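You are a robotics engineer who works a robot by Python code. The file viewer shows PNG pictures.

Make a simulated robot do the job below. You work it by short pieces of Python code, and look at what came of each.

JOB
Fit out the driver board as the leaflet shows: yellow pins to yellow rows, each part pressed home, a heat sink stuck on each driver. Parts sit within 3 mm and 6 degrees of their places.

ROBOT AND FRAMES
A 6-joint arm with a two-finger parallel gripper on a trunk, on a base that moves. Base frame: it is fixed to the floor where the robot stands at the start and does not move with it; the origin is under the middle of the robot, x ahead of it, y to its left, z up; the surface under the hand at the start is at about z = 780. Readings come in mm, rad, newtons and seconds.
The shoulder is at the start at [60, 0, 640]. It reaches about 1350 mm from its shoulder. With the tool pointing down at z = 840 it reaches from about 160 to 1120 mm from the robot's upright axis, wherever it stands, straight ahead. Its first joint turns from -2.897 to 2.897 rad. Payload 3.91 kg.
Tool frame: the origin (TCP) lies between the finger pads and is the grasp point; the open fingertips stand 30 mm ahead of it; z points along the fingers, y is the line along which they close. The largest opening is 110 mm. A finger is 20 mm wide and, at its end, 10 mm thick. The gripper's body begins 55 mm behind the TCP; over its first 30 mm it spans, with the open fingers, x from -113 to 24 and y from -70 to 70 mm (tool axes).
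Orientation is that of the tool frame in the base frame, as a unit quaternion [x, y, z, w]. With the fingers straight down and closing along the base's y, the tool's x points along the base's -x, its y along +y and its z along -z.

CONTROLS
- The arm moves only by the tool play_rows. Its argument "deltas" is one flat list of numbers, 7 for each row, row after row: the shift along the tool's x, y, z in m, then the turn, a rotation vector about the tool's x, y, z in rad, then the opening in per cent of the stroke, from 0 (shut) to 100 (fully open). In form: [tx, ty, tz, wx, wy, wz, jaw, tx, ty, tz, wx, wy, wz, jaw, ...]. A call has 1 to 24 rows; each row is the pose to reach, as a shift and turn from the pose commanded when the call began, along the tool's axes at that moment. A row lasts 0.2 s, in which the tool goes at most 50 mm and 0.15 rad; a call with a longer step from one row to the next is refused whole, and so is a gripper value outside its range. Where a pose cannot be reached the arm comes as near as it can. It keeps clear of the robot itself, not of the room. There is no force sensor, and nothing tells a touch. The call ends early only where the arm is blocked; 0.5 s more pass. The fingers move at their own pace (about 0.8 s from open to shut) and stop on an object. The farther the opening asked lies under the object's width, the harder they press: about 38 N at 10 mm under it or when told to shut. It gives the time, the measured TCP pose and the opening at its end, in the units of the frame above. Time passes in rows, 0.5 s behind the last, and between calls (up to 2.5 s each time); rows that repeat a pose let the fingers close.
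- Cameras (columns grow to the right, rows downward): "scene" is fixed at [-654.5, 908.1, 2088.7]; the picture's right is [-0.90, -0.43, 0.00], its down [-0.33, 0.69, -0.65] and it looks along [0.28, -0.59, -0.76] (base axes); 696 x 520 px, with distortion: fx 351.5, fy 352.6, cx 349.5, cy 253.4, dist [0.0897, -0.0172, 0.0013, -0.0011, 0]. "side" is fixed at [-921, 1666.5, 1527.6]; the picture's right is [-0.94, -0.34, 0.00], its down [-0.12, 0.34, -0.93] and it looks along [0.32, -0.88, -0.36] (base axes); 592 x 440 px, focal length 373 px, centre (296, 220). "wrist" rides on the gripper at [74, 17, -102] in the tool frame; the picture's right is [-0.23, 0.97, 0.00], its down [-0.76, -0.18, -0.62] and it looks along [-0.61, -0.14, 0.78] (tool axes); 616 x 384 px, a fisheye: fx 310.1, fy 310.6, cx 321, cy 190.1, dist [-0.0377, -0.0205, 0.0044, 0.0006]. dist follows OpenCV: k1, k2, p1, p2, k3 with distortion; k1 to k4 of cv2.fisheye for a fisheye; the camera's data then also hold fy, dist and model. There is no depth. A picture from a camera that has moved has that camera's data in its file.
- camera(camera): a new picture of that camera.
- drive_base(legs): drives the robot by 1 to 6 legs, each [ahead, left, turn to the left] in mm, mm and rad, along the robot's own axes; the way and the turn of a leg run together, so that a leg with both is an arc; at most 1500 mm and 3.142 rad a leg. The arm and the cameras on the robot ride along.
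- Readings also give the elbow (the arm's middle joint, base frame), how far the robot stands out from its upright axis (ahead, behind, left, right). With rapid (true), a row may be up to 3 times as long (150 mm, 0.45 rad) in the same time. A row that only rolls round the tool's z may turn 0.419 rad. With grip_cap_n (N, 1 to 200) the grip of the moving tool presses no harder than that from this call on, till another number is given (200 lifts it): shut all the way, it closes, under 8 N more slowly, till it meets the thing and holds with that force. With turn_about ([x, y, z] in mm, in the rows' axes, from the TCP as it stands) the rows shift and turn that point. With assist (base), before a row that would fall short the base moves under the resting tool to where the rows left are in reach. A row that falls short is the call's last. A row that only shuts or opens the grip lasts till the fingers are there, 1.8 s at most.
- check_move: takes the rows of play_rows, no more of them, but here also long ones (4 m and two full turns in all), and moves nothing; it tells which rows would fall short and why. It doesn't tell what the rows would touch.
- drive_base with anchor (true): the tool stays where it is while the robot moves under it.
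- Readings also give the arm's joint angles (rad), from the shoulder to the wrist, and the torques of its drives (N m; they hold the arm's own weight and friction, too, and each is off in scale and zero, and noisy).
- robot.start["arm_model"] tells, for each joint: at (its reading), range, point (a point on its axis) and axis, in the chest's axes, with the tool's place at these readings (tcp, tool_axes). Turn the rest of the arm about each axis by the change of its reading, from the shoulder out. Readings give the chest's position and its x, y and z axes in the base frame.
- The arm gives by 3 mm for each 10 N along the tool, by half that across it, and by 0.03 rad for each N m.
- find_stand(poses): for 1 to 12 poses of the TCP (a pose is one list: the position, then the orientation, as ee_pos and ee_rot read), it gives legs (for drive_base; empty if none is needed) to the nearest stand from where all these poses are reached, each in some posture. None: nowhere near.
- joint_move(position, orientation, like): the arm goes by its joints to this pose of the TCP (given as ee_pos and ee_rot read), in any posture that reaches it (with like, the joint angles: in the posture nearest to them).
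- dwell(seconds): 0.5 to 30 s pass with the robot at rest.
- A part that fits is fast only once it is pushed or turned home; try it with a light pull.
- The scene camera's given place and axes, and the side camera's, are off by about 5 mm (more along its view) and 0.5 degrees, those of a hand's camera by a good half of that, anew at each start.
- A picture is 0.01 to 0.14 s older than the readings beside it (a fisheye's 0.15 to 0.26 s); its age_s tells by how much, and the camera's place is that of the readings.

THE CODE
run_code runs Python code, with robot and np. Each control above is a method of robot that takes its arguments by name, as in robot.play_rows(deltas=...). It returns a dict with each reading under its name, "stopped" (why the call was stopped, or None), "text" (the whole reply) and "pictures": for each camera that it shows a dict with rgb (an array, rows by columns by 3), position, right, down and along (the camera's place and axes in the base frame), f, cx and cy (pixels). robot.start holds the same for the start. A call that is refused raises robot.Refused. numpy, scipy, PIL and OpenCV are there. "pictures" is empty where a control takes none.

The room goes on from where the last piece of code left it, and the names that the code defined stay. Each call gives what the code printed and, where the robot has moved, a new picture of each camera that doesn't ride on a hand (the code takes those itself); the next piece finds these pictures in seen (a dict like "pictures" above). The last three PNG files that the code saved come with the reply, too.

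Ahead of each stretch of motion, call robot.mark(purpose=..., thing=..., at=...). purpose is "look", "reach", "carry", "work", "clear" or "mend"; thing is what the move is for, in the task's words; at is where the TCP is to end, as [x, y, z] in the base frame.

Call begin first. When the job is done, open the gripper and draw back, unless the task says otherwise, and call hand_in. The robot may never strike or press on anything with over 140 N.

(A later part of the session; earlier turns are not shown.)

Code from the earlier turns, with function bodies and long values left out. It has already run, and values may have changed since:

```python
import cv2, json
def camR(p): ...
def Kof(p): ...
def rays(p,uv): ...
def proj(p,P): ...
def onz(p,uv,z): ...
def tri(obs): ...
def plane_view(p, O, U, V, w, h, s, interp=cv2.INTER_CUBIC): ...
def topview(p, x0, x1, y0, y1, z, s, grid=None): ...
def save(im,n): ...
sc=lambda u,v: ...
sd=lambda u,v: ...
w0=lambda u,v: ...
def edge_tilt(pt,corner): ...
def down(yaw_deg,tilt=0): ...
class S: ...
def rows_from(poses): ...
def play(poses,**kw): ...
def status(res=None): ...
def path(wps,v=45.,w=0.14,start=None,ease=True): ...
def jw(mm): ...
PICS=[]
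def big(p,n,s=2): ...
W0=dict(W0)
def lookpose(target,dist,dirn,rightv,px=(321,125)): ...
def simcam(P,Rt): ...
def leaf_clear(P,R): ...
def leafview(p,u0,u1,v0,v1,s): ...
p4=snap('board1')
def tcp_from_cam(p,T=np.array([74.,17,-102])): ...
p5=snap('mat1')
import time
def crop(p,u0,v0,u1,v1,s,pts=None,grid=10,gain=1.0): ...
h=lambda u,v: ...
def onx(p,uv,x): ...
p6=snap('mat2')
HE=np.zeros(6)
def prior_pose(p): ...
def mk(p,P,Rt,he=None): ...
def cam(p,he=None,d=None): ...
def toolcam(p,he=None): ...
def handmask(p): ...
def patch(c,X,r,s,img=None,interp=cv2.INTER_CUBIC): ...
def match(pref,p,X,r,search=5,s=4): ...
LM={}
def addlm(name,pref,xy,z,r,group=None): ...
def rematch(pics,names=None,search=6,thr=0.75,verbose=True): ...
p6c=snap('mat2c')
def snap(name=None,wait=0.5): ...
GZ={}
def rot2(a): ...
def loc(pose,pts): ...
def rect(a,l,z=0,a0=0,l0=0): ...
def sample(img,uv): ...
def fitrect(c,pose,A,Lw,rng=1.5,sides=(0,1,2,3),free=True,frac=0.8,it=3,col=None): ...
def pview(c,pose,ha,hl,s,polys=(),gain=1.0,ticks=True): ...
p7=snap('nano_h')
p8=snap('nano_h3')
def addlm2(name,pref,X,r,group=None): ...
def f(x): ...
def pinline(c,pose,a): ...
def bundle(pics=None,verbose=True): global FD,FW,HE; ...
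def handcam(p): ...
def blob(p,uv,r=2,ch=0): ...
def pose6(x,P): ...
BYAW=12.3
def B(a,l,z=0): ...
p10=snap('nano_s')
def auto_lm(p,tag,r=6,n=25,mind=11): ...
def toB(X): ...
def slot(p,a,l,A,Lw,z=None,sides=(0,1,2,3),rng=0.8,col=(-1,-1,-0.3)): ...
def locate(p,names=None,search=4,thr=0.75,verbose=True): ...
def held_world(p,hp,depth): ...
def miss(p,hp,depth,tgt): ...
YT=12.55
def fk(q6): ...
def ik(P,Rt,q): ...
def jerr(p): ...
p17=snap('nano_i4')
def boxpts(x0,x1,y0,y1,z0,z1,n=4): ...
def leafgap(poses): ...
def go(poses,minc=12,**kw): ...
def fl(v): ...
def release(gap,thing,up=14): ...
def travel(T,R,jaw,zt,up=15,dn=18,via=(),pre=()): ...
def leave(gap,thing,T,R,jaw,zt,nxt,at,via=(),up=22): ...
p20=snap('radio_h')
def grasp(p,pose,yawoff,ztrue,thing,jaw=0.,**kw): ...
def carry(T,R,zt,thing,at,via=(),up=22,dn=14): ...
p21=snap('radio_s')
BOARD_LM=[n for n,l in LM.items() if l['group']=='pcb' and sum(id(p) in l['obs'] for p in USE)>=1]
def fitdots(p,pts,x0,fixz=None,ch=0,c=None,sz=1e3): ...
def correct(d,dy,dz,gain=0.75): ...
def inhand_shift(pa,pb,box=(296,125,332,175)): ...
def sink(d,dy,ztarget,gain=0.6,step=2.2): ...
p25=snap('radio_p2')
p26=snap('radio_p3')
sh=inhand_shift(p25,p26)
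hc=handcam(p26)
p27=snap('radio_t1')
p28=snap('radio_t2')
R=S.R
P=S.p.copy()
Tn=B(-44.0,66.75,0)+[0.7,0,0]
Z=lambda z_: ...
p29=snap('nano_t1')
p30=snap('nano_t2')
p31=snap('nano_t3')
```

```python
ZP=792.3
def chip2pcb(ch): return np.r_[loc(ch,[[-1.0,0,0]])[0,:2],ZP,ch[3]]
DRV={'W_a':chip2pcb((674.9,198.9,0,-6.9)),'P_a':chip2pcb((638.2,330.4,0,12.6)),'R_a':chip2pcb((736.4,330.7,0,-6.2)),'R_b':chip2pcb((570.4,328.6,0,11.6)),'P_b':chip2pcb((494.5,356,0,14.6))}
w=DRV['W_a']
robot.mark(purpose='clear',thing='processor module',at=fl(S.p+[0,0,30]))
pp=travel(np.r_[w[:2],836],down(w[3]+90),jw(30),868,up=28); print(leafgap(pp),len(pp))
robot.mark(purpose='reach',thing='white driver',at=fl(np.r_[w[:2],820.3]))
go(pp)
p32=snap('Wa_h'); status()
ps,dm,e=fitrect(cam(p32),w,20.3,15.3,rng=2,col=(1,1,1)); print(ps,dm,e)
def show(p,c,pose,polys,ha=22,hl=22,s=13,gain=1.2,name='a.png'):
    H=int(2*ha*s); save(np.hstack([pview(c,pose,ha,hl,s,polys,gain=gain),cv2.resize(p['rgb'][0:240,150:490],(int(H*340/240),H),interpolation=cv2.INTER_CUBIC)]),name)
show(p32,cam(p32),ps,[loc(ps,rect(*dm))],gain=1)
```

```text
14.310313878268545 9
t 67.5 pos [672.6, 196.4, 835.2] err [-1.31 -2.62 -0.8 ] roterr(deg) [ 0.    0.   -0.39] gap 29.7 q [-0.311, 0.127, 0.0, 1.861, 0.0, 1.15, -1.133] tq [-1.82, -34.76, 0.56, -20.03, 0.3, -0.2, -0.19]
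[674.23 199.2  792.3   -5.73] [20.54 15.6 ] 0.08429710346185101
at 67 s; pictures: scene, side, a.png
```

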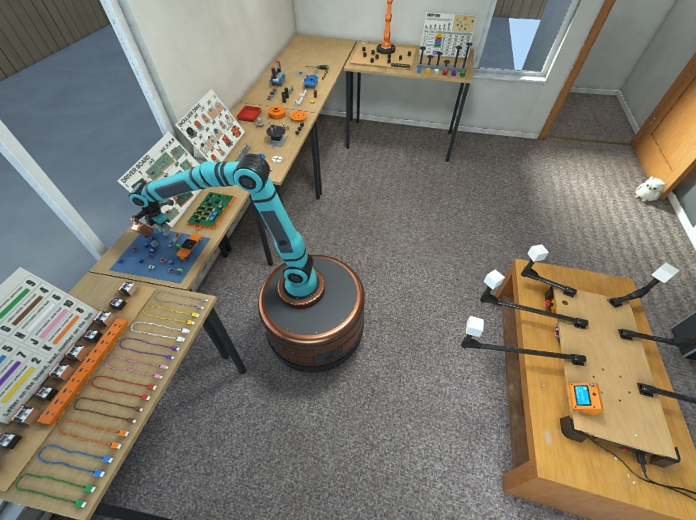

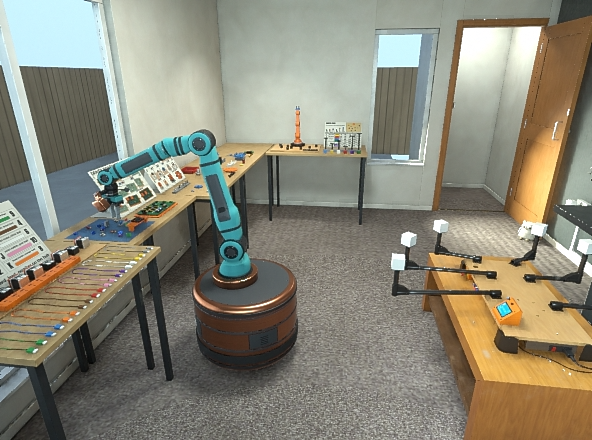

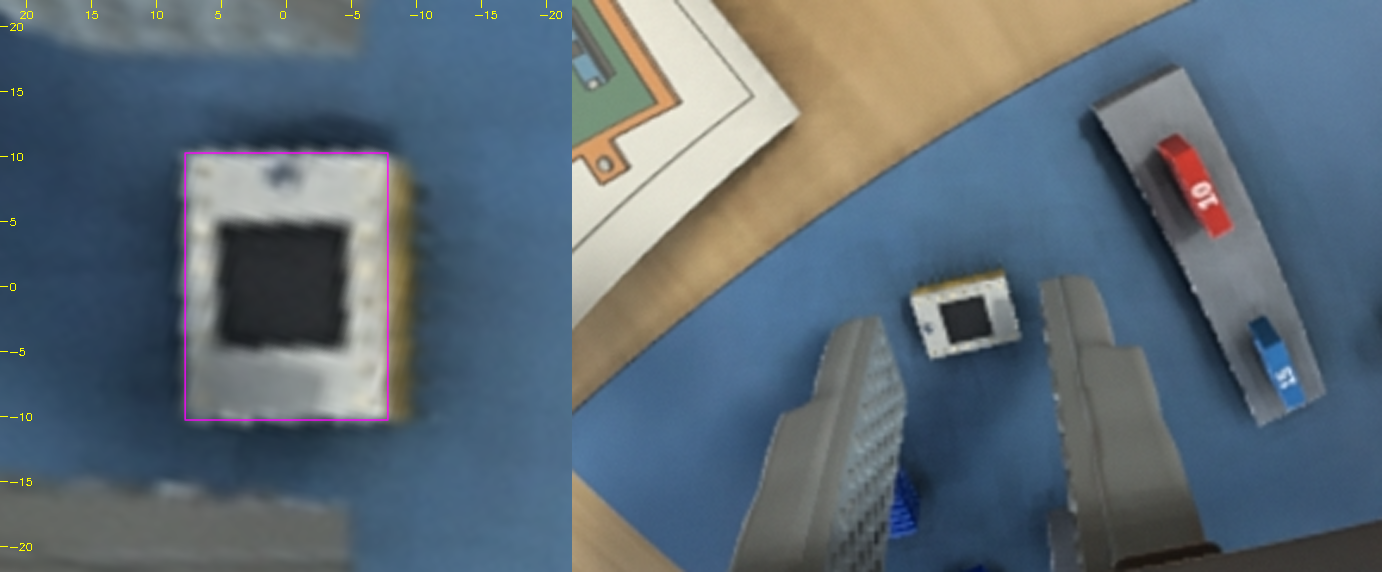

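```python
ps[:2]=loc(ps,[[0,0.3,0]])[0,:2]
grasp(p32,ps,90,820.3,'white driver')
assert 17<S.last['finger_gap']<21.5
tgt=(1.2,13.9,YT+90)
T=B(tgt[0],tgt[1],844)+[0.8,0,0]
carry(T,down(YT+90),876,'white driver',np.r_[T[:2],836])
p33=snap('Wa_s'); status(); locate(p33)
hc=handcam(p33)
ch,dm,e=fitrect(hc,(0.5,0,-27,0),9.8,9.8,rng=2.2,col=(-1,-1,-1),it=4); print(ch,dm,e)
pb,dm2,e=fitrect(hc,(ch[0],ch[1],-28,0),15.6,20.4,rng=1.2,sides=(0,2),frac=0.6,col=(1,1,1)); print(pb,dm2,e)
show(p33,hc,np.array([0,0,-28,0]),[loc(ch,rect(*dm)),loc(pb,rect(*dm2))],gain=1.2)
```

```text
t 68.7 pos [676.7, 199.8, 819.9] err [ 1.27 -1.06  0.3 ] roterr(deg) [-0.08  0.08 -0.03] gap 19.2 q [-0.316, 0.141, 0.0, 1.871, -0.002, 1.127, -1.154] tq [-1.83, -35.56, 0.81, -19.96, 0.41, -0.12, -0.17]
t 72.2 pos [599.8, -35.4, 844.5] err [0.79 0.76 0.5 ] roterr(deg) [ 0.11 -0.23  0.2 ] gap 19.2 q [0.068, -0.044, 0.0, 2.04, 0.002, 1.14, -1.861] tq [-1.78, -24.21, 0.67, -19.95, 0.46, -0.12, -0.16]
locate Wa_s 8 rms 0.08 [] d [-0.49 -0.69 -0.03] true-cmd [ 0.7  -0.02 -0.54] [ 0.07 -0.24  0.06]
[ -1.03  -0.11 -27.    -0.87] [10.15  9.88] 0.035721038075994055
[ -1.1   -0.11 -28.    -0.56] [16.06 20.4 ] 0.06342239110036138
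at 72 s; pictures: scene, side, a.png
```

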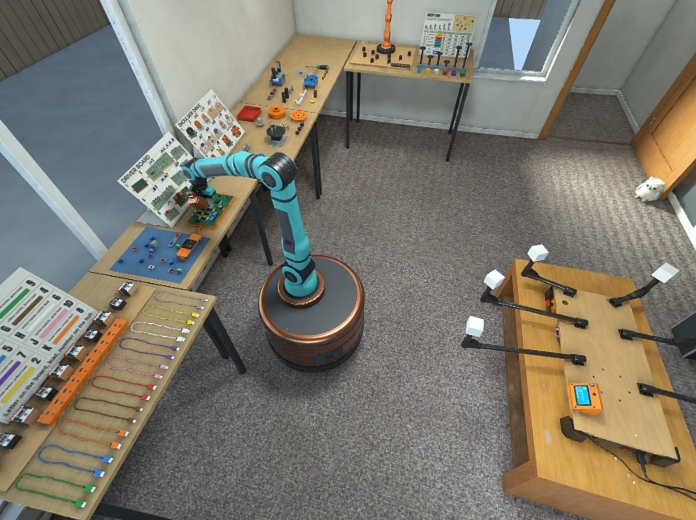

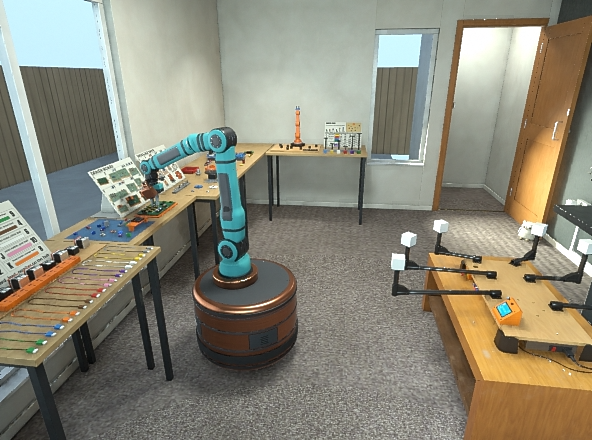

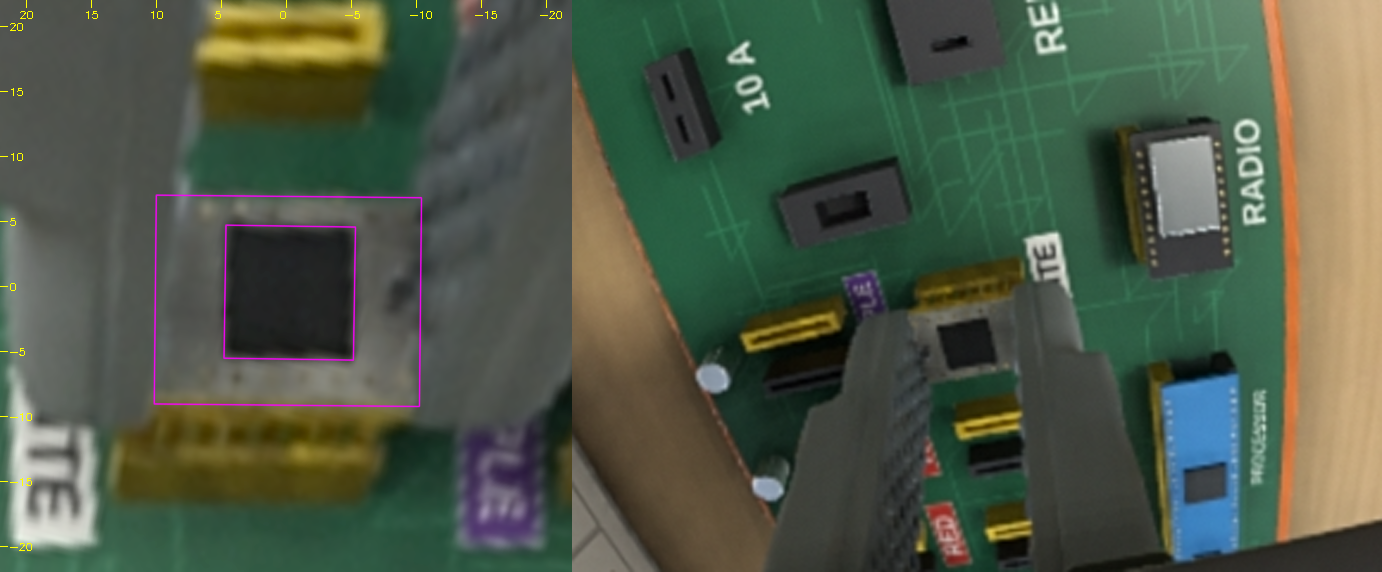

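```python
def insert(p,hp,tgt,thing,depth=10.3,ztop=808.0,enter=802.6,f1=1.0,f2=11.0,gain=0.7,box=(300,132,330,160),lms=None):
    d,dy,z=miss(p,hp,depth,tgt); zseat=ztop-hp[2]; q=p
    robot.mark(purpose='work',thing=thing,at=fl(np.r_[S.p[:2]+d,zseat]))
    for k in range(2):
        if np.abs(rot2(-BYAW)@d).max()<=1.1: break
        correct(d,dy,-max(0,min(1.5,z-(enter+3.0))),gain=0.75); q=snap(thing+'_c'); locate(q,lms); d,dy,z=miss(q,hp,depth,tgt)
    sink(d,dy,zseat+f1,gain=gain)
    q=snap(thing+'_i'); locate(q,lms); d,dy,z=miss(q,hp,depth,tgt); sh=inhand_shift(p,q,box); print('slip px',sh)
    if z>enter or sh is None or abs(sh[1])>1.0: print('NOT ENTERED'); return False
    sink(d,0,zseat-f2,gain=0.,step=3.2)
    q=snap(thing+'_p'); locate(q,lms); d,dy,z=miss(q,hp,depth,tgt); print('slip px',inhand_shift(p,q,box),'TCP z %.2f top z %.2f'%(cam(q)['P'][2],z+depth)); status()
    return True
hp=(-0.8,-0.11,-28.,-0.7)
ok=insert(p33,hp,tgt,'white driver')
save(np.hstack([crop(q,260,90,370,190,6,gain=1.4) for q in PICS[-2:]]),'a.png')
```

```text
miss (board a,l) [-1.74  1.13] yaw 0.64 pin z 805.16 tilt [ 0.07 -0.24]
locate white driver_c 7 rms 0.06 [] d [-0.83  0.23 -0.1 ] true-cmd [ 0.7  -0.54 -0.68] [ 0.11 -0.11  0.06]
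miss (board a,l) [-0.25  0.75] yaw 0.16 pin z 805.02 tilt [ 0.11 -0.11]
locate white driver_i 6 rms 0.07 [] d [-0.97 -0.06  0.23] true-cmd [-0.2  -0.08  3.56] [ 0.   -0.48 -0.04]
miss (board a,l) [ 0.48 -0.3 ] yaw 0.15 pin z 802.27 tilt [ 0.   -0.48]
slip px [-0.13 -0.04  0.99]
locate white driver_p 7 rms 0.15 [] d [ 0.38  0.17 -0.25] true-cmd [-0.12  0.04 10.1 ] [-0.17 -0.79 -0.04]
miss (board a,l) [ 0.2  -0.24] yaw 0.15 pin z 796.81 tilt [-0.17 -0.79]
slip px [-0.   -0.02  0.99] TCP z 835.10 top z 807.11
t 76.3 pos [597.3, -35.7, 835.3] err [ 0.03 -0.56 10.3 ] roterr(deg) [-0.23 -0.84 -0.16] gap 19.2 q [0.065, -0.044, 0.0, 2.059, -0.002, 1.112, -1.864] tq [-3.03, -10.82, 0.36, -4.35, 1.0, 1.51, -0.15]
at 76 s; pictures: scene, side, a.png
```

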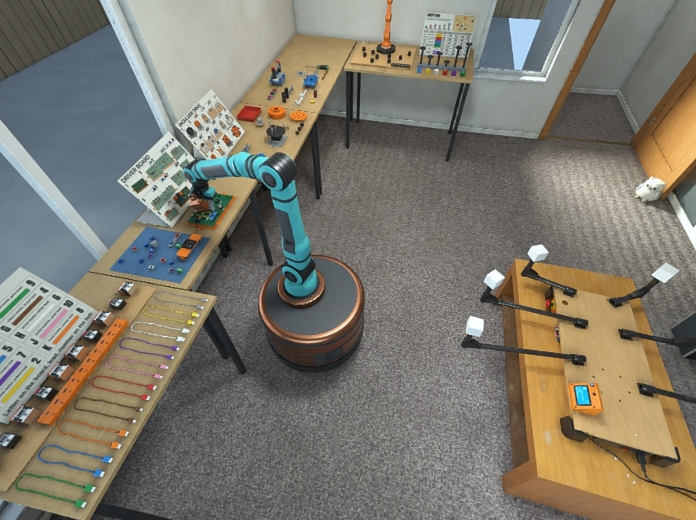

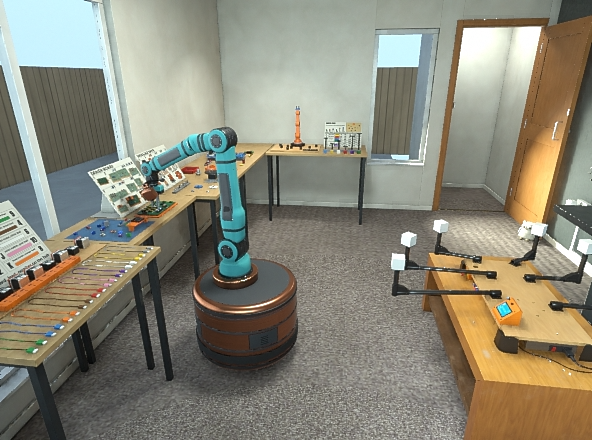

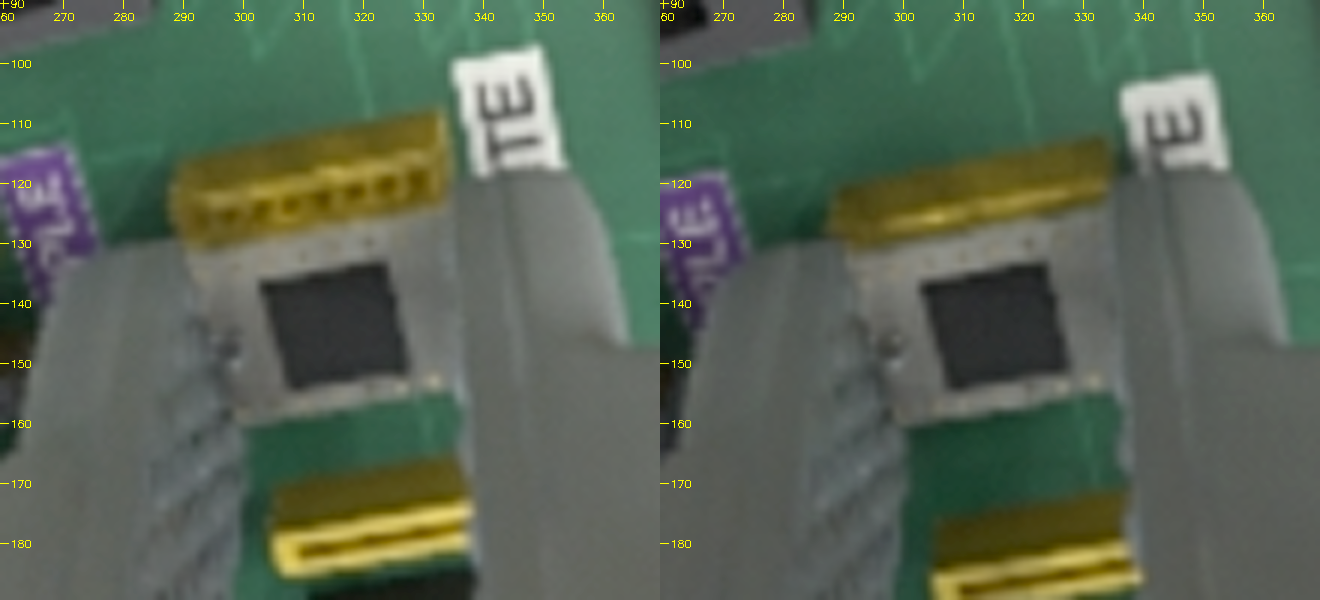

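```python
SEAT={'W2':PICS[-1]}
def unload(thing,gap,ztrue):
    robot.mark(purpose='clear',thing=thing,at=fl(np.r_[S.p[:2],ztrue+22]))
    P=S.p.copy(); z1=ztrue-0.8; R=S.R
    play([(np.r_[P[:2],(P[2]+z1)/2],R,S.jaw),(np.r_[P[:2],z1],R,S.jaw),(np.r_[P[:2],z1],R,jw(gap))])
def reach(T,R,gap,zt,thing,zg,up=22,via=()):
    robot.mark(purpose='reach',thing=thing,at=fl(np.r_[T[:2],zg]))
    go(travel(np.array(T,float),R,jw(gap),zt,up=up,via=via))
print(fitrect(cam(p20),(*DRV['P_a'][:2],793.3,12),9.8,9.8,rng=2.5,col=(-1,-1,-1),it=4))
wb=onz(cam(p5),[h(874,298)],ZP)[0]; print(wb)
DRV['W_b']=np.array([586,381,ZP,12.])
w=DRV['W_b']
unload('white driver',27,835.1)
reach(np.r_[w[:2],838],down(w[3]+90),30,872,'white driver',821)
p34=snap('Wb_h'); status()
def finddrv(p,w,rng=12):
    c=cam(p); s=4; im=pview(c,w,rng+8,rng+8,s,ticks=False).astype(np.float32)
    dark=cv2.boxFilter(im.max(2),-1,(8*s,8*s)); j,i=np.unravel_index(dark[8*s:-8*s,8*s:-8*s].argmin(),(2*rng*s,2*rng*s))
    c0=loc(w,[[rng-j/s,rng-i/s,1]])[0]; best=None
    for y0 in (-12,0,12):
        r_=fitrect(c,(*c0,w[3]+y0),9.9,9.9,rng=1.8,col=(-1,-1,-1),it=5)
        if best is None or r_[2]<best[2]: best=r_
    return best
ch,dm,e=finddrv(p34,w); print(ch,dm,e)
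show(p34,cam(p34),np.r_[ch[:2],ZP,ch[3]],[loc(ch,rect(*dm)),loc(ch,rect(20.3,15.24,-1))],gain=1,s=11)
```

```text
(array([637.63, 330.79, 793.3 ,  11.92]), array([10.06, 11.28]), 0.03192664431424743)
[589.32 374.23 792.3 ]
t 81.5 pos [584.2, 380.4, 836.5] err [-1.8 -0.6 -1.5] roterr(deg) [ 0.23  0.11 -0.23] gap 30.4 q [-0.627, 0.133, 0.0, 1.848, 0.003, 1.155, -1.15] tq [-1.84, -35.68, 0.47, -20.16, 0.36, -0.16, -0.17]
[584.59 378.81 793.3   11.93] [9.7  9.92] 0.02259140017304282
at 81 s; pictures: scene, side, a.png
```

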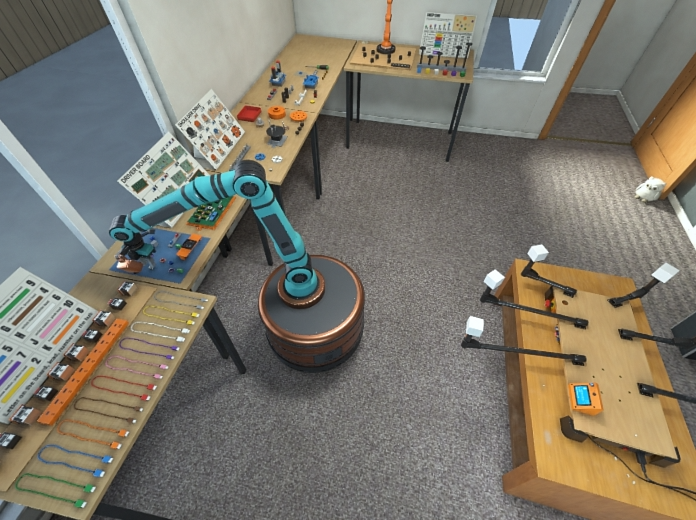

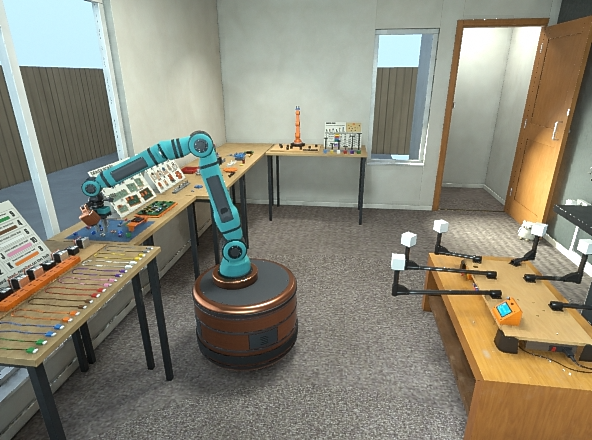

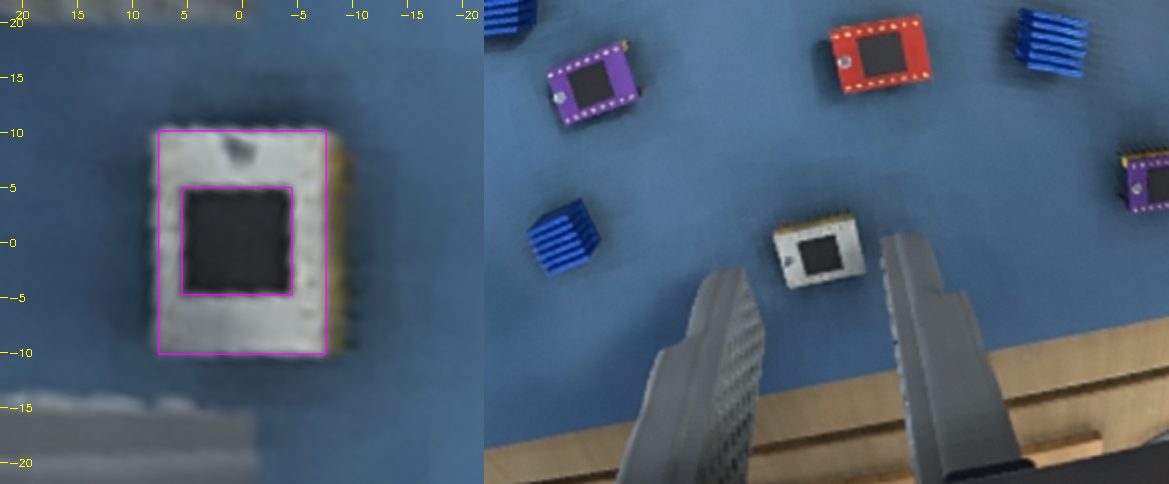

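```python
def drv_inhand(p,z=-28.3):
    hc=handcam(p); best=None
    for a0 in (-1.5,0,1.5):
        r_=fitrect(hc,(a0,0,z+1,0),10.0,9.9,rng=1.6,col=(-1,-1,-1),it=5)
        sc=r_[2]+0.1*np.abs(r_[1]-[10.1,9.85]).sum()
        if best is None or sc<best[0]: best=(sc,r_)
    ch,dm,e=best[1]; print('chip in hand',ch,dm,round(e,3))
    hp=(ch[0]+dm[0]/2-4.87,ch[1],z,ch[3]*0.6)
    return hp,ch,dm
def do_driver(p,ch,tgt,thing,zt=880,zg=821.0):
    grasp(p,loc(ch,[[0,0.15,0]])[0].tolist()+[ch[3]],90,zg,thing)
    assert 17<S.last['finger_gap']<21.5
    zh=-(30-(ZP-(0.5*(S.last['ee_pos'][2]+zg)-30)))
    T=B(tgt[0],tgt[1],845.6)+[0.3,0.2,0]
    carry(T,down(YT+90),zt,thing,np.r_[T[:2],836])
    q=snap(thing+'_s'); status(); locate(q)
    hp,ch2,dm=drv_inhand(q,zh); print('hp',np.round(hp,2)); miss(q,hp,10.3,tgt)
    show(q,handcam(q),np.array([0,0,zh,0]),[loc(ch2,rect(*dm)),loc(hp,rect(15.24,20.3))],gain=1.3,s=11)
    return q,hp
tgt=(1.0,81.7,YT+90)
q,hp=do_driver(p34,ch,tgt,'white driver')
```

```text
t 82.7 pos [585.6, 378.2, 820.5] err [-0.32 -1.12  0.2 ] roterr(deg) [ 0.14  0.18 -0.16] gap 18.9 q [-0.625, 0.143, 0.0, 1.869, 0.003, 1.127, -1.152] tq [-1.53, -35.96, 0.69, -19.92, 0.48, -0.12, -0.19]
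t 86.9 pos [584.2, 31.5, 846.9] err [0.33 1.26 1.3 ] roterr(deg) [-0.23 -0.11 -0.21] gap 18.9 q [-0.061, -0.072, 0.0, 2.061, -0.003, 1.147, -1.723] tq [-1.52, -22.34, 0.61, -20.01, 0.34, -0.11, -0.15]
locate white driver_s 2 rms 0.04 [] d [0.13 0.   0.31] true-cmd [0.82 2.01 1.77] [-0.19 -0.11 -0.25]
chip in hand [  0.98  -0.29 -27.45  -0.89] [10.14  9.89] 0.004
hp [  1.18  -0.29 -28.45  -0.53]
miss (board a,l) [-1.9  -2.97] yaw 0.78 pin z 808.62 tilt [-0.19 -0.11]
at 87 s; pictures: scene, side, a.png
```

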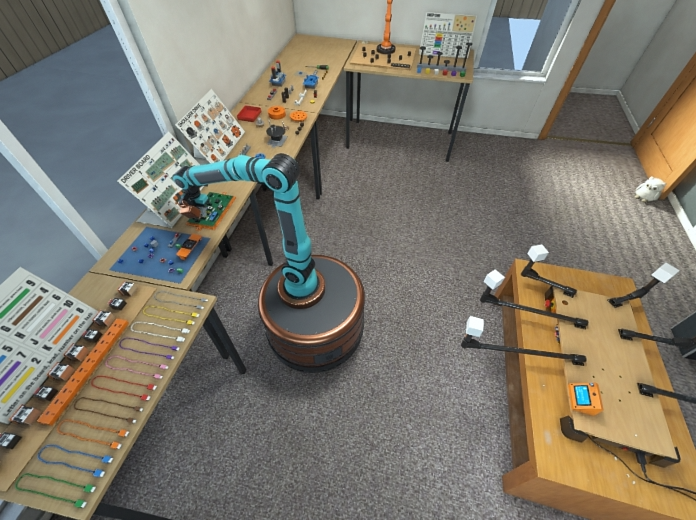

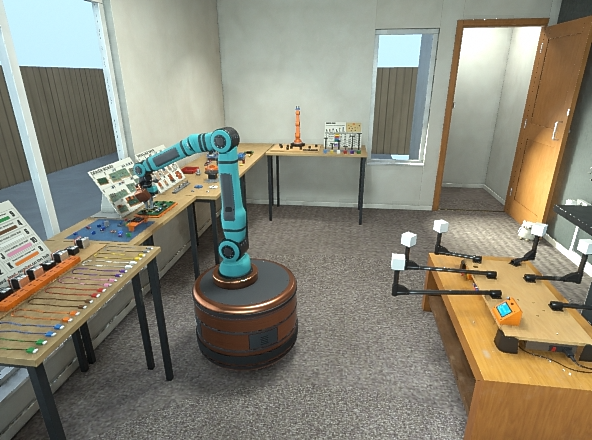

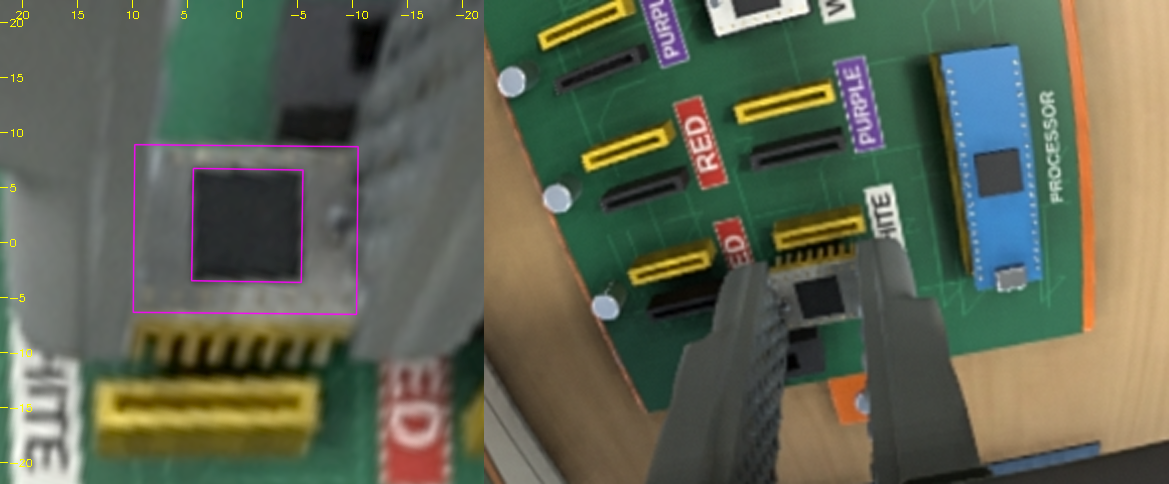

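```python
OCC={'nano':[-44,66.75,20.4,62.5,16],'radio':[-43.45,-5.2,20.4,31.5,15.5],'bl':[21,110.5,25,13.5,10],'br':[22,-16.5,25,13,10],'f10':[48,-47,9,23,10],'f15':[48,-86,9,23,10],'relay':[-5.5,-50,20,26,10],'pl1':[1,-94.5,25,13,10],'pl2':[-41,-95,25,13,10]}
for i,l_ in enumerate((81.7,47.8,13.9)):
    OCC['dn%d'%i]=[1.1,l_,23.2,18,9]; OCC['df%d'%i]=[41,l_,23.2,18,9]; OCC['cap%d'%i]=[60,l_,10,10,13]
OCC['dn2'][4]=14.5
_handmask=handmask
def boardmask(p):
    c=cam(p); m=_handmask(p).copy(); z0=GZ['pcb']
    for a,l_,A,Lw,hh in OCC.values():
        P=np.r_[loc((*B(a,l_)[:2],z0,YT),rect(A,Lw)),loc((*B(a,l_)[:2],z0+hh,YT),rect(A,Lw))]
        uv=proj(c,P)
        if np.abs(uv).max()<1500: cv2.fillConvexPoly(m,cv2.convexHull(np.round(uv).astype(np.int32)),255)
    for ex in p.get('held',[]):
        cv2.fillConvexPoly(m,cv2.convexHull(np.round(proj(handcam(p),ex)).astype(np.int32)),255)
    p['bmask']=m; return m
def handmask(p): return p['bmask'] if 'bmask' in p else _handmask(p)
def auto2(p,tag,r=4.2,n=40,mind=7):
    boardmask(p); c=cam(p); s=3; pose=(*B(0,5)[:2],GZ['pcb'],BYAW)
    im=pview(c,pose,75,125,s,ticks=False); ok=pview(dict(c,rgb=255-handmask(p)),pose,75,125,s,ticks=False)>200
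    aa=75-np.arange(ok.shape[0])/s; ll=130-np.arange(ok.shape[1])/s
    ok&=(aa[:,None]<60)&(aa[:,None]>-67)&(ll[None]<116)&(ll[None]>-106)
    Cb=toB(c['position']); ok&=np.hypot(aa[:,None]-Cb[0],ll[None]-Cb[1])<125
    m=cv2.erode(ok.astype(np.uint8),np.ones((int(2*(r+0.3)*s),)*2,np.uint8))
    for l in LM.values():
        if l['group']=='pcb' and l['r']<5.5 and l['on']:
            b=toB(l['X']); cv2.circle(m,(int((130-b[1])*s),int((75-b[0])*s)),int(mind*s),0,-1)
    g=cv2.GaussianBlur(im[...,1].astype(np.float32),(0,0),1.0); g=g-cv2.GaussianBlur(g,(0,0),6)
    ev=cv2.cornerMinEigenVal(g,int(r*s*1.6)); out=[]
    for k in range(n):
        e=ev*m; j,i=np.unravel_index(e.argmax(),e.shape)
        if e[j,i]<0.5: break
        cv2.circle(m,(int(i),int(j)),int(mind*s),0,-1)
        addlm2('%s%d'%(tag,k),p,B(75-j/s,130-i/s,GZ['pcb']),r,'pcb'); out.append('%s%d'%(tag,k))
    return out
def heldbox(A,Lw,z0,z1): return [np.r_[rect(A,Lw,z0),rect(A,Lw,z1)]]
p10['held']=heldbox(63,19,-25,-38); p21['held']=heldbox(35,19,-22,-38); p33['held']=heldbox(19,21,-26,-39); q['held']=heldbox(19,21,-26,-39)
pWb=q
new=[]
for pp_,tag in ((p29,'a'),(p27,'b'),(p33,'c'),(p10,'d')):
    o=auto2(pp_,tag); new+=o; print(tag,len(o))
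REF=[p10,p21,p27,p29,p33,pWb]
for pp_ in REF: boardmask(pp_)
rematch(REF,new,search=2.5,thr=0.8,verbose=False)
rematch([p27,p29,p33,pWb],BOARD_LM,search=2.5,thr=0.8,verbose=False)
USE=[W0,p4,p5,p6,p6c,p7,p8]+REF
t0=time.time(); bundle(); print(time.time()-t0)
BOARD_LM=[n for n,l in LM.items() if l['group']=='pcb' and l['on']]
```

```text
a 40
b 40
c 27
d 13
cost 176.1 HE [-4.    0.65  5.48] [-0.16  0.04 -0.39] +- [0.38 0.29 0.48] FD [0.77] [9.69] {'mat': (780.86, 1.94), 'pcb': (795.04, 0.61)}
  start [-0.02  0.17 -0.15] [ 0.04 -0.   -0.09] 12 rms 0.09 []
  board1 [ 7.99 -5.49  1.49] [ 0.63 -2.05  0.21] 19 rms 0.07 []
  mat1 [0.33 2.21 0.02] [ 0.04 -0.03 -0.03] 11 rms 0.07 []
  mat2 [-0.6   0.59 -0.48] [ 0.01  0.04 -0.03] 5 rms 0.02 []
  mat2c [-0.06  0.02  0.  ] [ 0. -0. -0.] 4 rms 0.02 []
  nano_h [-0.31 -0.07  0.02] [ 0.02  0.01 -0.01] 4 rms 0.03 []
  nano_h3 [ 0.17  0.05 -0.02] [-0.   -0.01 -0.  ] 2 rms 0.01 []
  nano_s [ 0.38 -0.31  0.4 ] [-0.04  0.04  0.03] 60 rms 0.35 [('d10', [-0.4, -3.0]), ('d11', [1.0, -1.5])]
  radio_s [-0.37 -0.07 -0.64] [0.04 0.05 0.02] 69 rms 0.16 [('a30', [0.4, 1.6])]
  radio_t1 [0.3  0.16 0.72] [ 0.01 -0.09  0.1 ] 68 rms 0.17 [('a30', [0.4, 1.6])]
  nano_t1 [ 0.54  0.81 -0.35] [-0.01 -0.03 -0.  ] 54 rms 0.14 [('a30', [-0.7, -0.5])]
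  Wa_s [-0.5  -0.74 -0.27] [-0.    0.08 -0.07] 64 rms 0.20 [('c20', [0.2, 0.9]), ('c21', [-0.3, -1.4])]
  white driver_s [-0.09 -0.18  0.36] [-0.01 -0.04  0.02] 18 rms 0.66 [('d4', [0.8, 3.8])]
24.07017970085144
at 87 s; pictures: none, as the robot has not moved
```

```python
for n in ('d10','d11','a30','c20','c21','d4'): LM[n]['on']=False; LM[n]['obs']={}
BOARD_LM=[n for n,l in LM.items() if l['group']=='pcb' and l['on']]
bundle(verbose=0); zs=GZ['pcb']+8.5; print(GZ,HE)
_locate=locate
def locate(p,names=None,search=3,thr=0.78,verbose=True,held=None):
    if held is not None: p['held']=held
    elif 'held' not in p and p['gap']<70: p['held']=HELD
    boardmask(p); _locate(p,names,search,thr,verbose)
HELD=heldbox(19,21,-26,-39)
locate(pWb); hp,ch2,dm=drv_inhand(pWb,-28.45); miss(pWb,hp,10.3,tgt)
for a,l in [(1,75.3),(1,41.4),(41,75.3),(41,41.4),(41,7.5)]:
    o=[]
    for p_ in (p10,pWb,p33):
        ps,dm=slot(p_,a,l,19.2,1.6); o.append((toB(ps[:2]).round(2).tolist(),round(float(ps[3]),1),dm.round(1).tolist()))
    print((a,l),o)
polys=[loc((*B(a,l+dl)[:2],zs,YT),rect(19.2,1.6)) for a in (1.1,41) for l in (81.7,47.8,13.9) for dl in(-6.35,6.35)]
save(pview(cam(pWb),(*B(15,50)[:2],zs,BYAW),45,50,11,polys,gain=1.4),'a.png')
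```

```text
{'mat': np.float64(780.6641432545462), 'pcb': np.float64(795.1329721396064)} [-4.09  0.76  5.47 -0.    0.   -0.01]
locate white driver_s 19 rms 0.15 [('d3', [-0.2, -0.8])] d [-0.08 -0.22  0.38] true-cmd [0.62 1.79 1.84] [-0.18 -0.13 -0.24]
chip in hand [  0.98  -0.29 -27.45  -0.81] [10.14  9.89] 0.004
miss (board a,l) [-1.66 -2.79] yaw 0.73 pin z 808.69 tilt [-0.18 -0.13]
(1, 75.3) [([1.0, 75.51], 12.7, [19.1, 1.5]), ([0.95, 75.5], 12.5, [19.0, 1.5]), ([0.7, 75.51], 12.3, [19.0, 1.4])]
(1, 41.4) [([1.17, 41.53], 12.6, [19.0, 1.5]), ([1.09, 41.54], 12.8, [19.0, 1.6]), ([0.77, 41.5], 13.0, [19.0, 1.5])]
(41, 75.3) [([41.03, 75.72], 12.2, [18.9, 1.6]), ([40.96, 75.7], 12.4, [18.9, 1.5]), ([41.23, 75.37], 6.4, [19.5, 1.0])]
(41, 41.4) [([41.18, 41.74], 12.6, [18.8, 1.5]), ([41.18, 41.78], 12.7, [19.0, 1.5]), ([41.06, 40.98], 1.8, [18.7, 1.0])]
(41, 7.5) [([41.34, 7.75], 13.0, [18.8, 1.6]), ([41.32, 7.78], 12.3, [19.1, 1.7]), ([41.33, 7.81], 12.7, [18.8, 1.6])]
at 87 s; pictures: a.png
```

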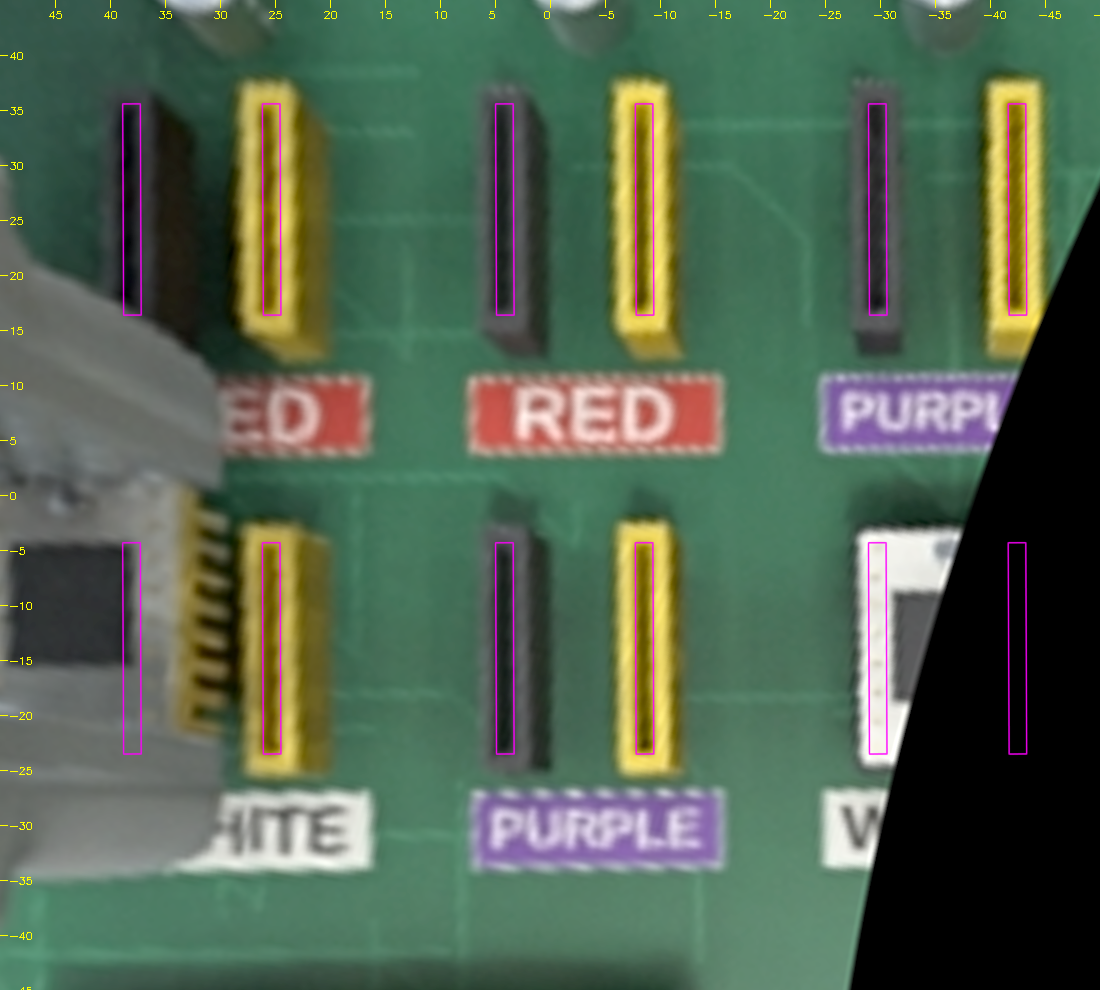

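```python
YT=12.58
SOCK={'W1':(1.0,81.85),'Pu1':(1.13,47.88),'W2':(1.3,13.95),'R1':(41.0,82.05),'R2':(41.17,48.1),'Pu2':(41.33,14.1)}
E0=np.array([-0.3,0.0])
def adj(q,d,k=0.5): return np.array(d)+k*((cam(q)['P']-q['cmd'][0])[:2]-E0)
def insert(p,hp,tgt,thing,depth=10.3,ztop=807.6,enter=802.8,f1=0.6,f2=11.0,box=(300,132,330,160),lms=None,tol=1.2):
    d,dy,z=miss(p,hp,depth,tgt); zseat=ztop-hp[2]; q=p
    robot.mark(purpose='work',thing=thing,at=fl(np.r_[S.p[:2]+d,zseat]))
    for k in range(2):
        if np.abs(rot2(-BYAW)@d).max()<=tol: break
        ez=cam(q)['P'][2]-S.p[2]
        correct(adj(q,d),dy*0.7,min(0,(enter+2.8)-z+0.5*(ez-0.6)),gain=1); q=snap(thing+'_c'); locate(q,lms); d,dy,z=miss(q,hp,depth,tgt)
    sink(adj(q,d,0.4),dy*0.6,zseat+f1,gain=1)
    q=snap(thing+'_i'); locate(q,lms); d,dy,z=miss(q,hp,depth,tgt); sh=inhand_shift(p,q,box); print('slip px',sh,'TCP z %.2f'%cam(q)['P'][2])
    if z>enter or sh is None or abs(sh[1])>1.0: print('NOT ENTERED'); return False
    sink(d,0,zseat-f2,gain=0.,step=3.2)
    q=snap(thing+'_p'); locate(q,lms); d,dy,z=miss(q,hp,depth,tgt); print('slip px',inhand_shift(p,q,box),'TCP z %.2f top z %.2f'%(cam(q)['P'][2],z+depth)); status()
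    return True
tgt=(*SOCK['W1'],YT+90)
ok=insert(pWb,hp,tgt,'white driver')
save(np.hstack([crop(q,260,90,370,190,6,gain=1.4) for q in PICS[-2:]]),'a.png')
```

```text
miss (board a,l) [-1.66 -2.64] yaw 0.76 pin z 808.69 tilt [-0.18 -0.13]
locate white driver_c 19 rms 0.15 [('d3', [-0.2, -0.6])] d [ 0.38 -0.35  0.72] true-cmd [-0.16  1.18  0.79] [-0.18 -0.05 -0.29]
miss (board a,l) [ 0.31 -0.37] yaw 0.28 pin z 805.17 tilt [-0.18 -0.05]
locate white driver_i 17 rms 0.09 [] d [ 0.33 -0.45  0.26] true-cmd [0.34 1.83 2.98] [0.08 0.07 0.08]
miss (board a,l) [-0.73 -1.16] yaw -0.26 pin z 800.88 tilt [0.08 0.07]
slip px [-0.04  0.04  0.98] TCP z 839.63
locate white driver_p 16 rms 0.21 [('d3', [-0.2, -1.0])] d [-0.06 -0.23  0.49] true-cmd [0.18 1.61 9.61] [ 0.2  -0.03 -0.04]
miss (board a,l) [-0.62 -1.05] yaw -0.14 pin z 795.92 tilt [ 0.2  -0.03]
slip px [-0.06 -0.02  0.99] TCP z 834.66 top z 806.22
t 90.9 pos [584.6, 29.8, 834.6] err [0.9  1.42 9.55] roterr(deg) [ 0.23  0.11 -0.01] gap 18.9 q [-0.054, -0.061, 0.0, 2.077, 0.003, 1.126, -1.751] tq [1.73, -8.02, 0.3, -9.6, -1.35, -1.84, -0.16]
at 91 s; pictures: scene, side, a.png
```

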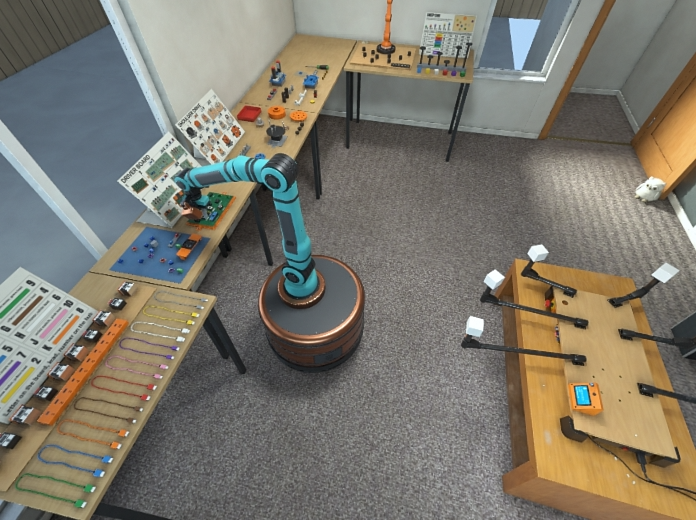

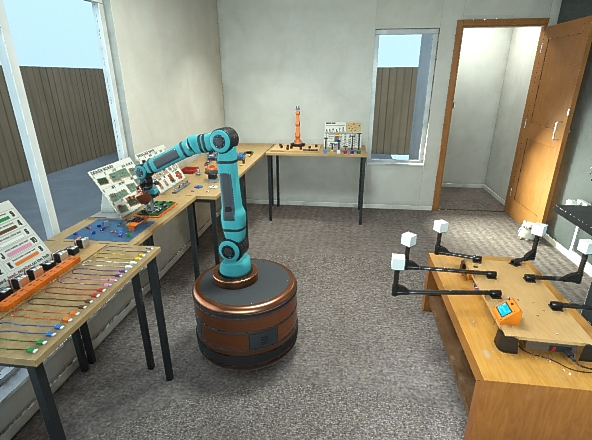

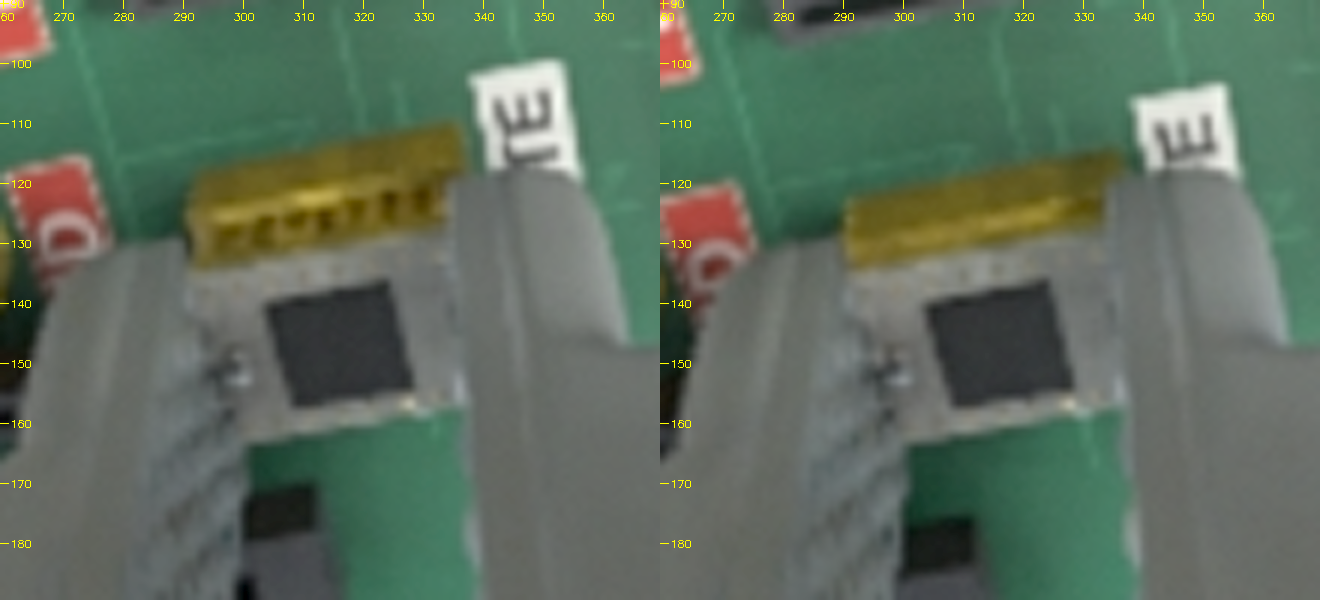

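```python
def chip_on_board(p,sock,z=809.0):
    ps,dm,e=fitrect(cam(p),(*B(*sock)[:2],z,YT),9.9,10.1,rng=1.6,col=(-1,-1,-1),it=5); b=toB(ps[:2])
    return np.round([b[0]-sock[0],b[1]+dm[1]/2-4.9-sock[1],ps[3]-YT,dm[0],dm[1],e],2)
pA=PICS[-1]; print('before',chip_on_board(pA,SOCK['W1'])); locate(SEAT['W2']); print('first driver',chip_on_board(SEAT['W2'],SOCK['W2']))
P=S.p.copy()+[0.3,0.8,0]; R=S.R
Z=lambda z_:np.r_[P[:2],z_]
robot.mark(purpose='work',thing='white driver',at=fl(Z(836)))
play([(Z(829.5),R,0),(Z(834),R,0),(Z(834),R,jw(25)),(Z(836.2),R,jw(25)),(Z(836.2),R,jw(25)),(Z(836.2),R,0)]+[(Z(z_),R,0) for z_ in (836.2,833,829.5,826.5,825)])
pB=snap('Wb_p2'); status(); locate(pB); print(cam(pB)['P'],inhand_shift(pA,pB,(300,132,330,160)))
print('after',chip_on_board(pB,SOCK['W1']))
save(np.hstack([crop(q,260,90,370,190,6,gain=1.4) for q in (pA,pB)]),'a.png')
```

```text
before [ 0.36 -0.07 -0.31  9.79 10.04  0.05]
locate white driver_p 50 rms 0.14 [] d [ 0.34  0.13 -0.48] true-cmd [-0.17 -0.    9.87] [-0.14 -0.76 -0.01]
first driver [-0.67 -0.5  -0.03  9.8  10.    0.02]
t 94.1 pos [585.5, 30.2, 835.1] err [ 1.5   1.02 10.1 ] roterr(deg) [ 0.05  0.25 -0.01] gap 18.9 q [-0.056, -0.059, 0.0, 2.075, 0.002, 1.129, -1.747] tq [-3.25, -7.15, 0.49, -8.38, 0.98, -1.37, -0.18]
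locate Wb_p2 13 rms 0.10 [] d [-0.4  -0.35  0.67] true-cmd [ 0.25  0.1  10.11] [ 0.06  0.15 -0.03]
[584.25  29.28 835.11] [0.61 0.46 0.94]
after [ 0.3  -0.36 -0.55  9.82 10.    0.02]
at 94 s; pictures: scene, side, a.png
```

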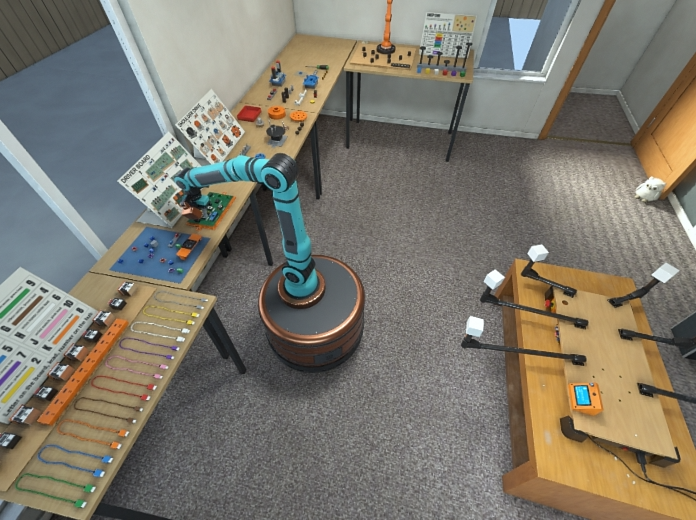

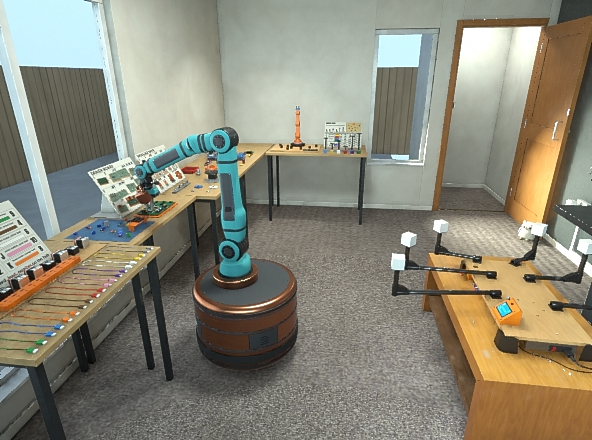

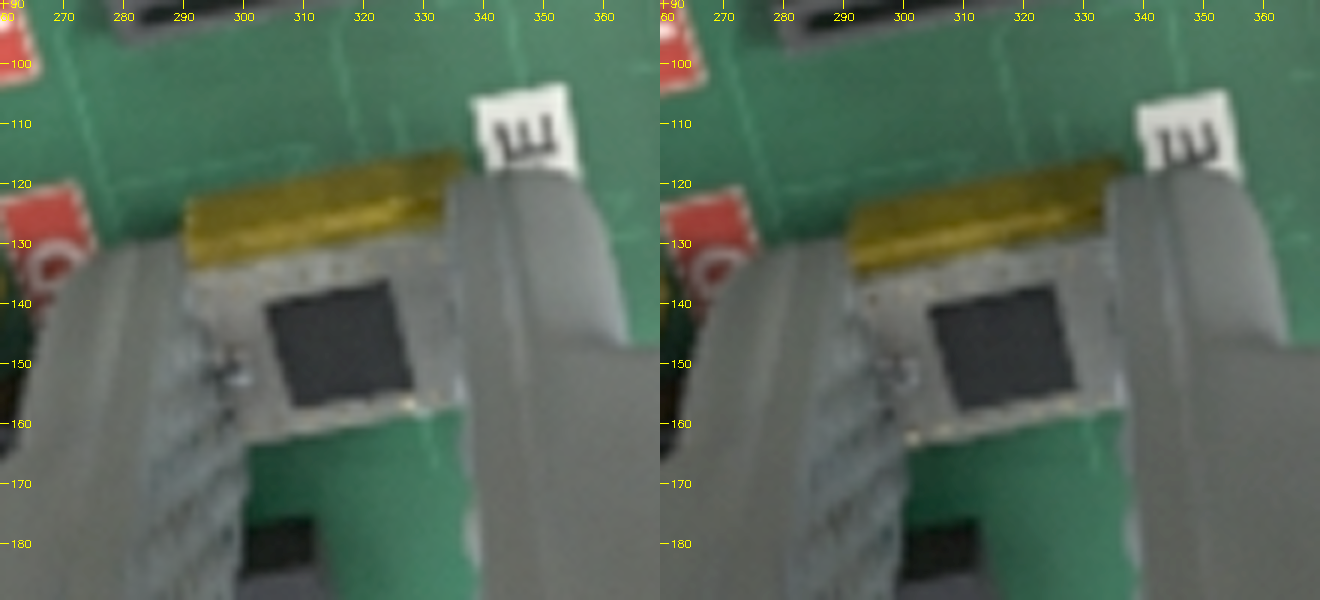

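```python
OCC['dn0'][4]=14.5; LM['d3']['on']=False; BOARD_LM.remove('d3')
for k in ('P_a','R_b'):
    ch_,dm_,e_=finddrv(p34,DRV[k],5); print(k,ch_,dm_,e_); DRV[k]=np.r_[ch_[:2],ZP,ch_[3]]
for k in ('R_a','P_b'): DRV[k][:2]=loc(DRV[k],[[1,0,0]])[0,:2]
DOTS=np.array([[(-3.5+i)*2.54,s*6.35,0] for s in(-1,1) for i in range(8)])
def drv_hover(k,thing,zt=872,via=()):
    w=DRV[k]
    reach(np.r_[w[:2],837],down(w[3]+90),30,zt,thing,822.3,via=via)
    p=snap(k+'_h'); status()
    ch,dm,e=finddrv(p,w); print(ch,dm,e)
    x,e=fitdots(p,DOTS,np.r_[ch[:2],ZP+0.5,ch[3]],c=cam(p),ch=1); print('dots',x,e)
    show(p,cam(p),np.r_[ch[:2],ZP,ch[3]],[loc(ch,rect(*dm)),loc(ch,rect(20.3,15.24,-1))],gain=1,s=11)
    return p,ch
unload('white driver',27,835.1)
p,ch=drv_hover('P_a','purple driver')
```

```text
P_a [636.76 330.26 793.3   11.29] [ 9.96 11.36] 0.020587238885042575
R_b [569.88 328.31 793.3   12.16] [ 9.67 11.42] 0.03921989582404573
t 99.0 pos [636.8, 330.5, 834.9] err [ 0.04  0.24 -2.1 ] roterr(deg) [-0.1   0.23 -0.01] gap 29.9 q [-0.52, 0.161, 0.0, 1.817, 0.0, 1.162, -1.244] tq [-2.0, -37.09, 0.47, -20.18, 0.38, -0.19, -0.17]
[637.07 330.83 793.3   12.92] [ 9.7  10.45] 0.04653250195509528
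dots [637.15 331.77 791.52  11.51] [0.4 0.2 0.2 0.3 0.  0.3 0.2 0.1 0.5 0.2 0.1 0.2 0.2 0.1 0.2 0.3]
at 99 s; pictures: scene, side, a.png
```

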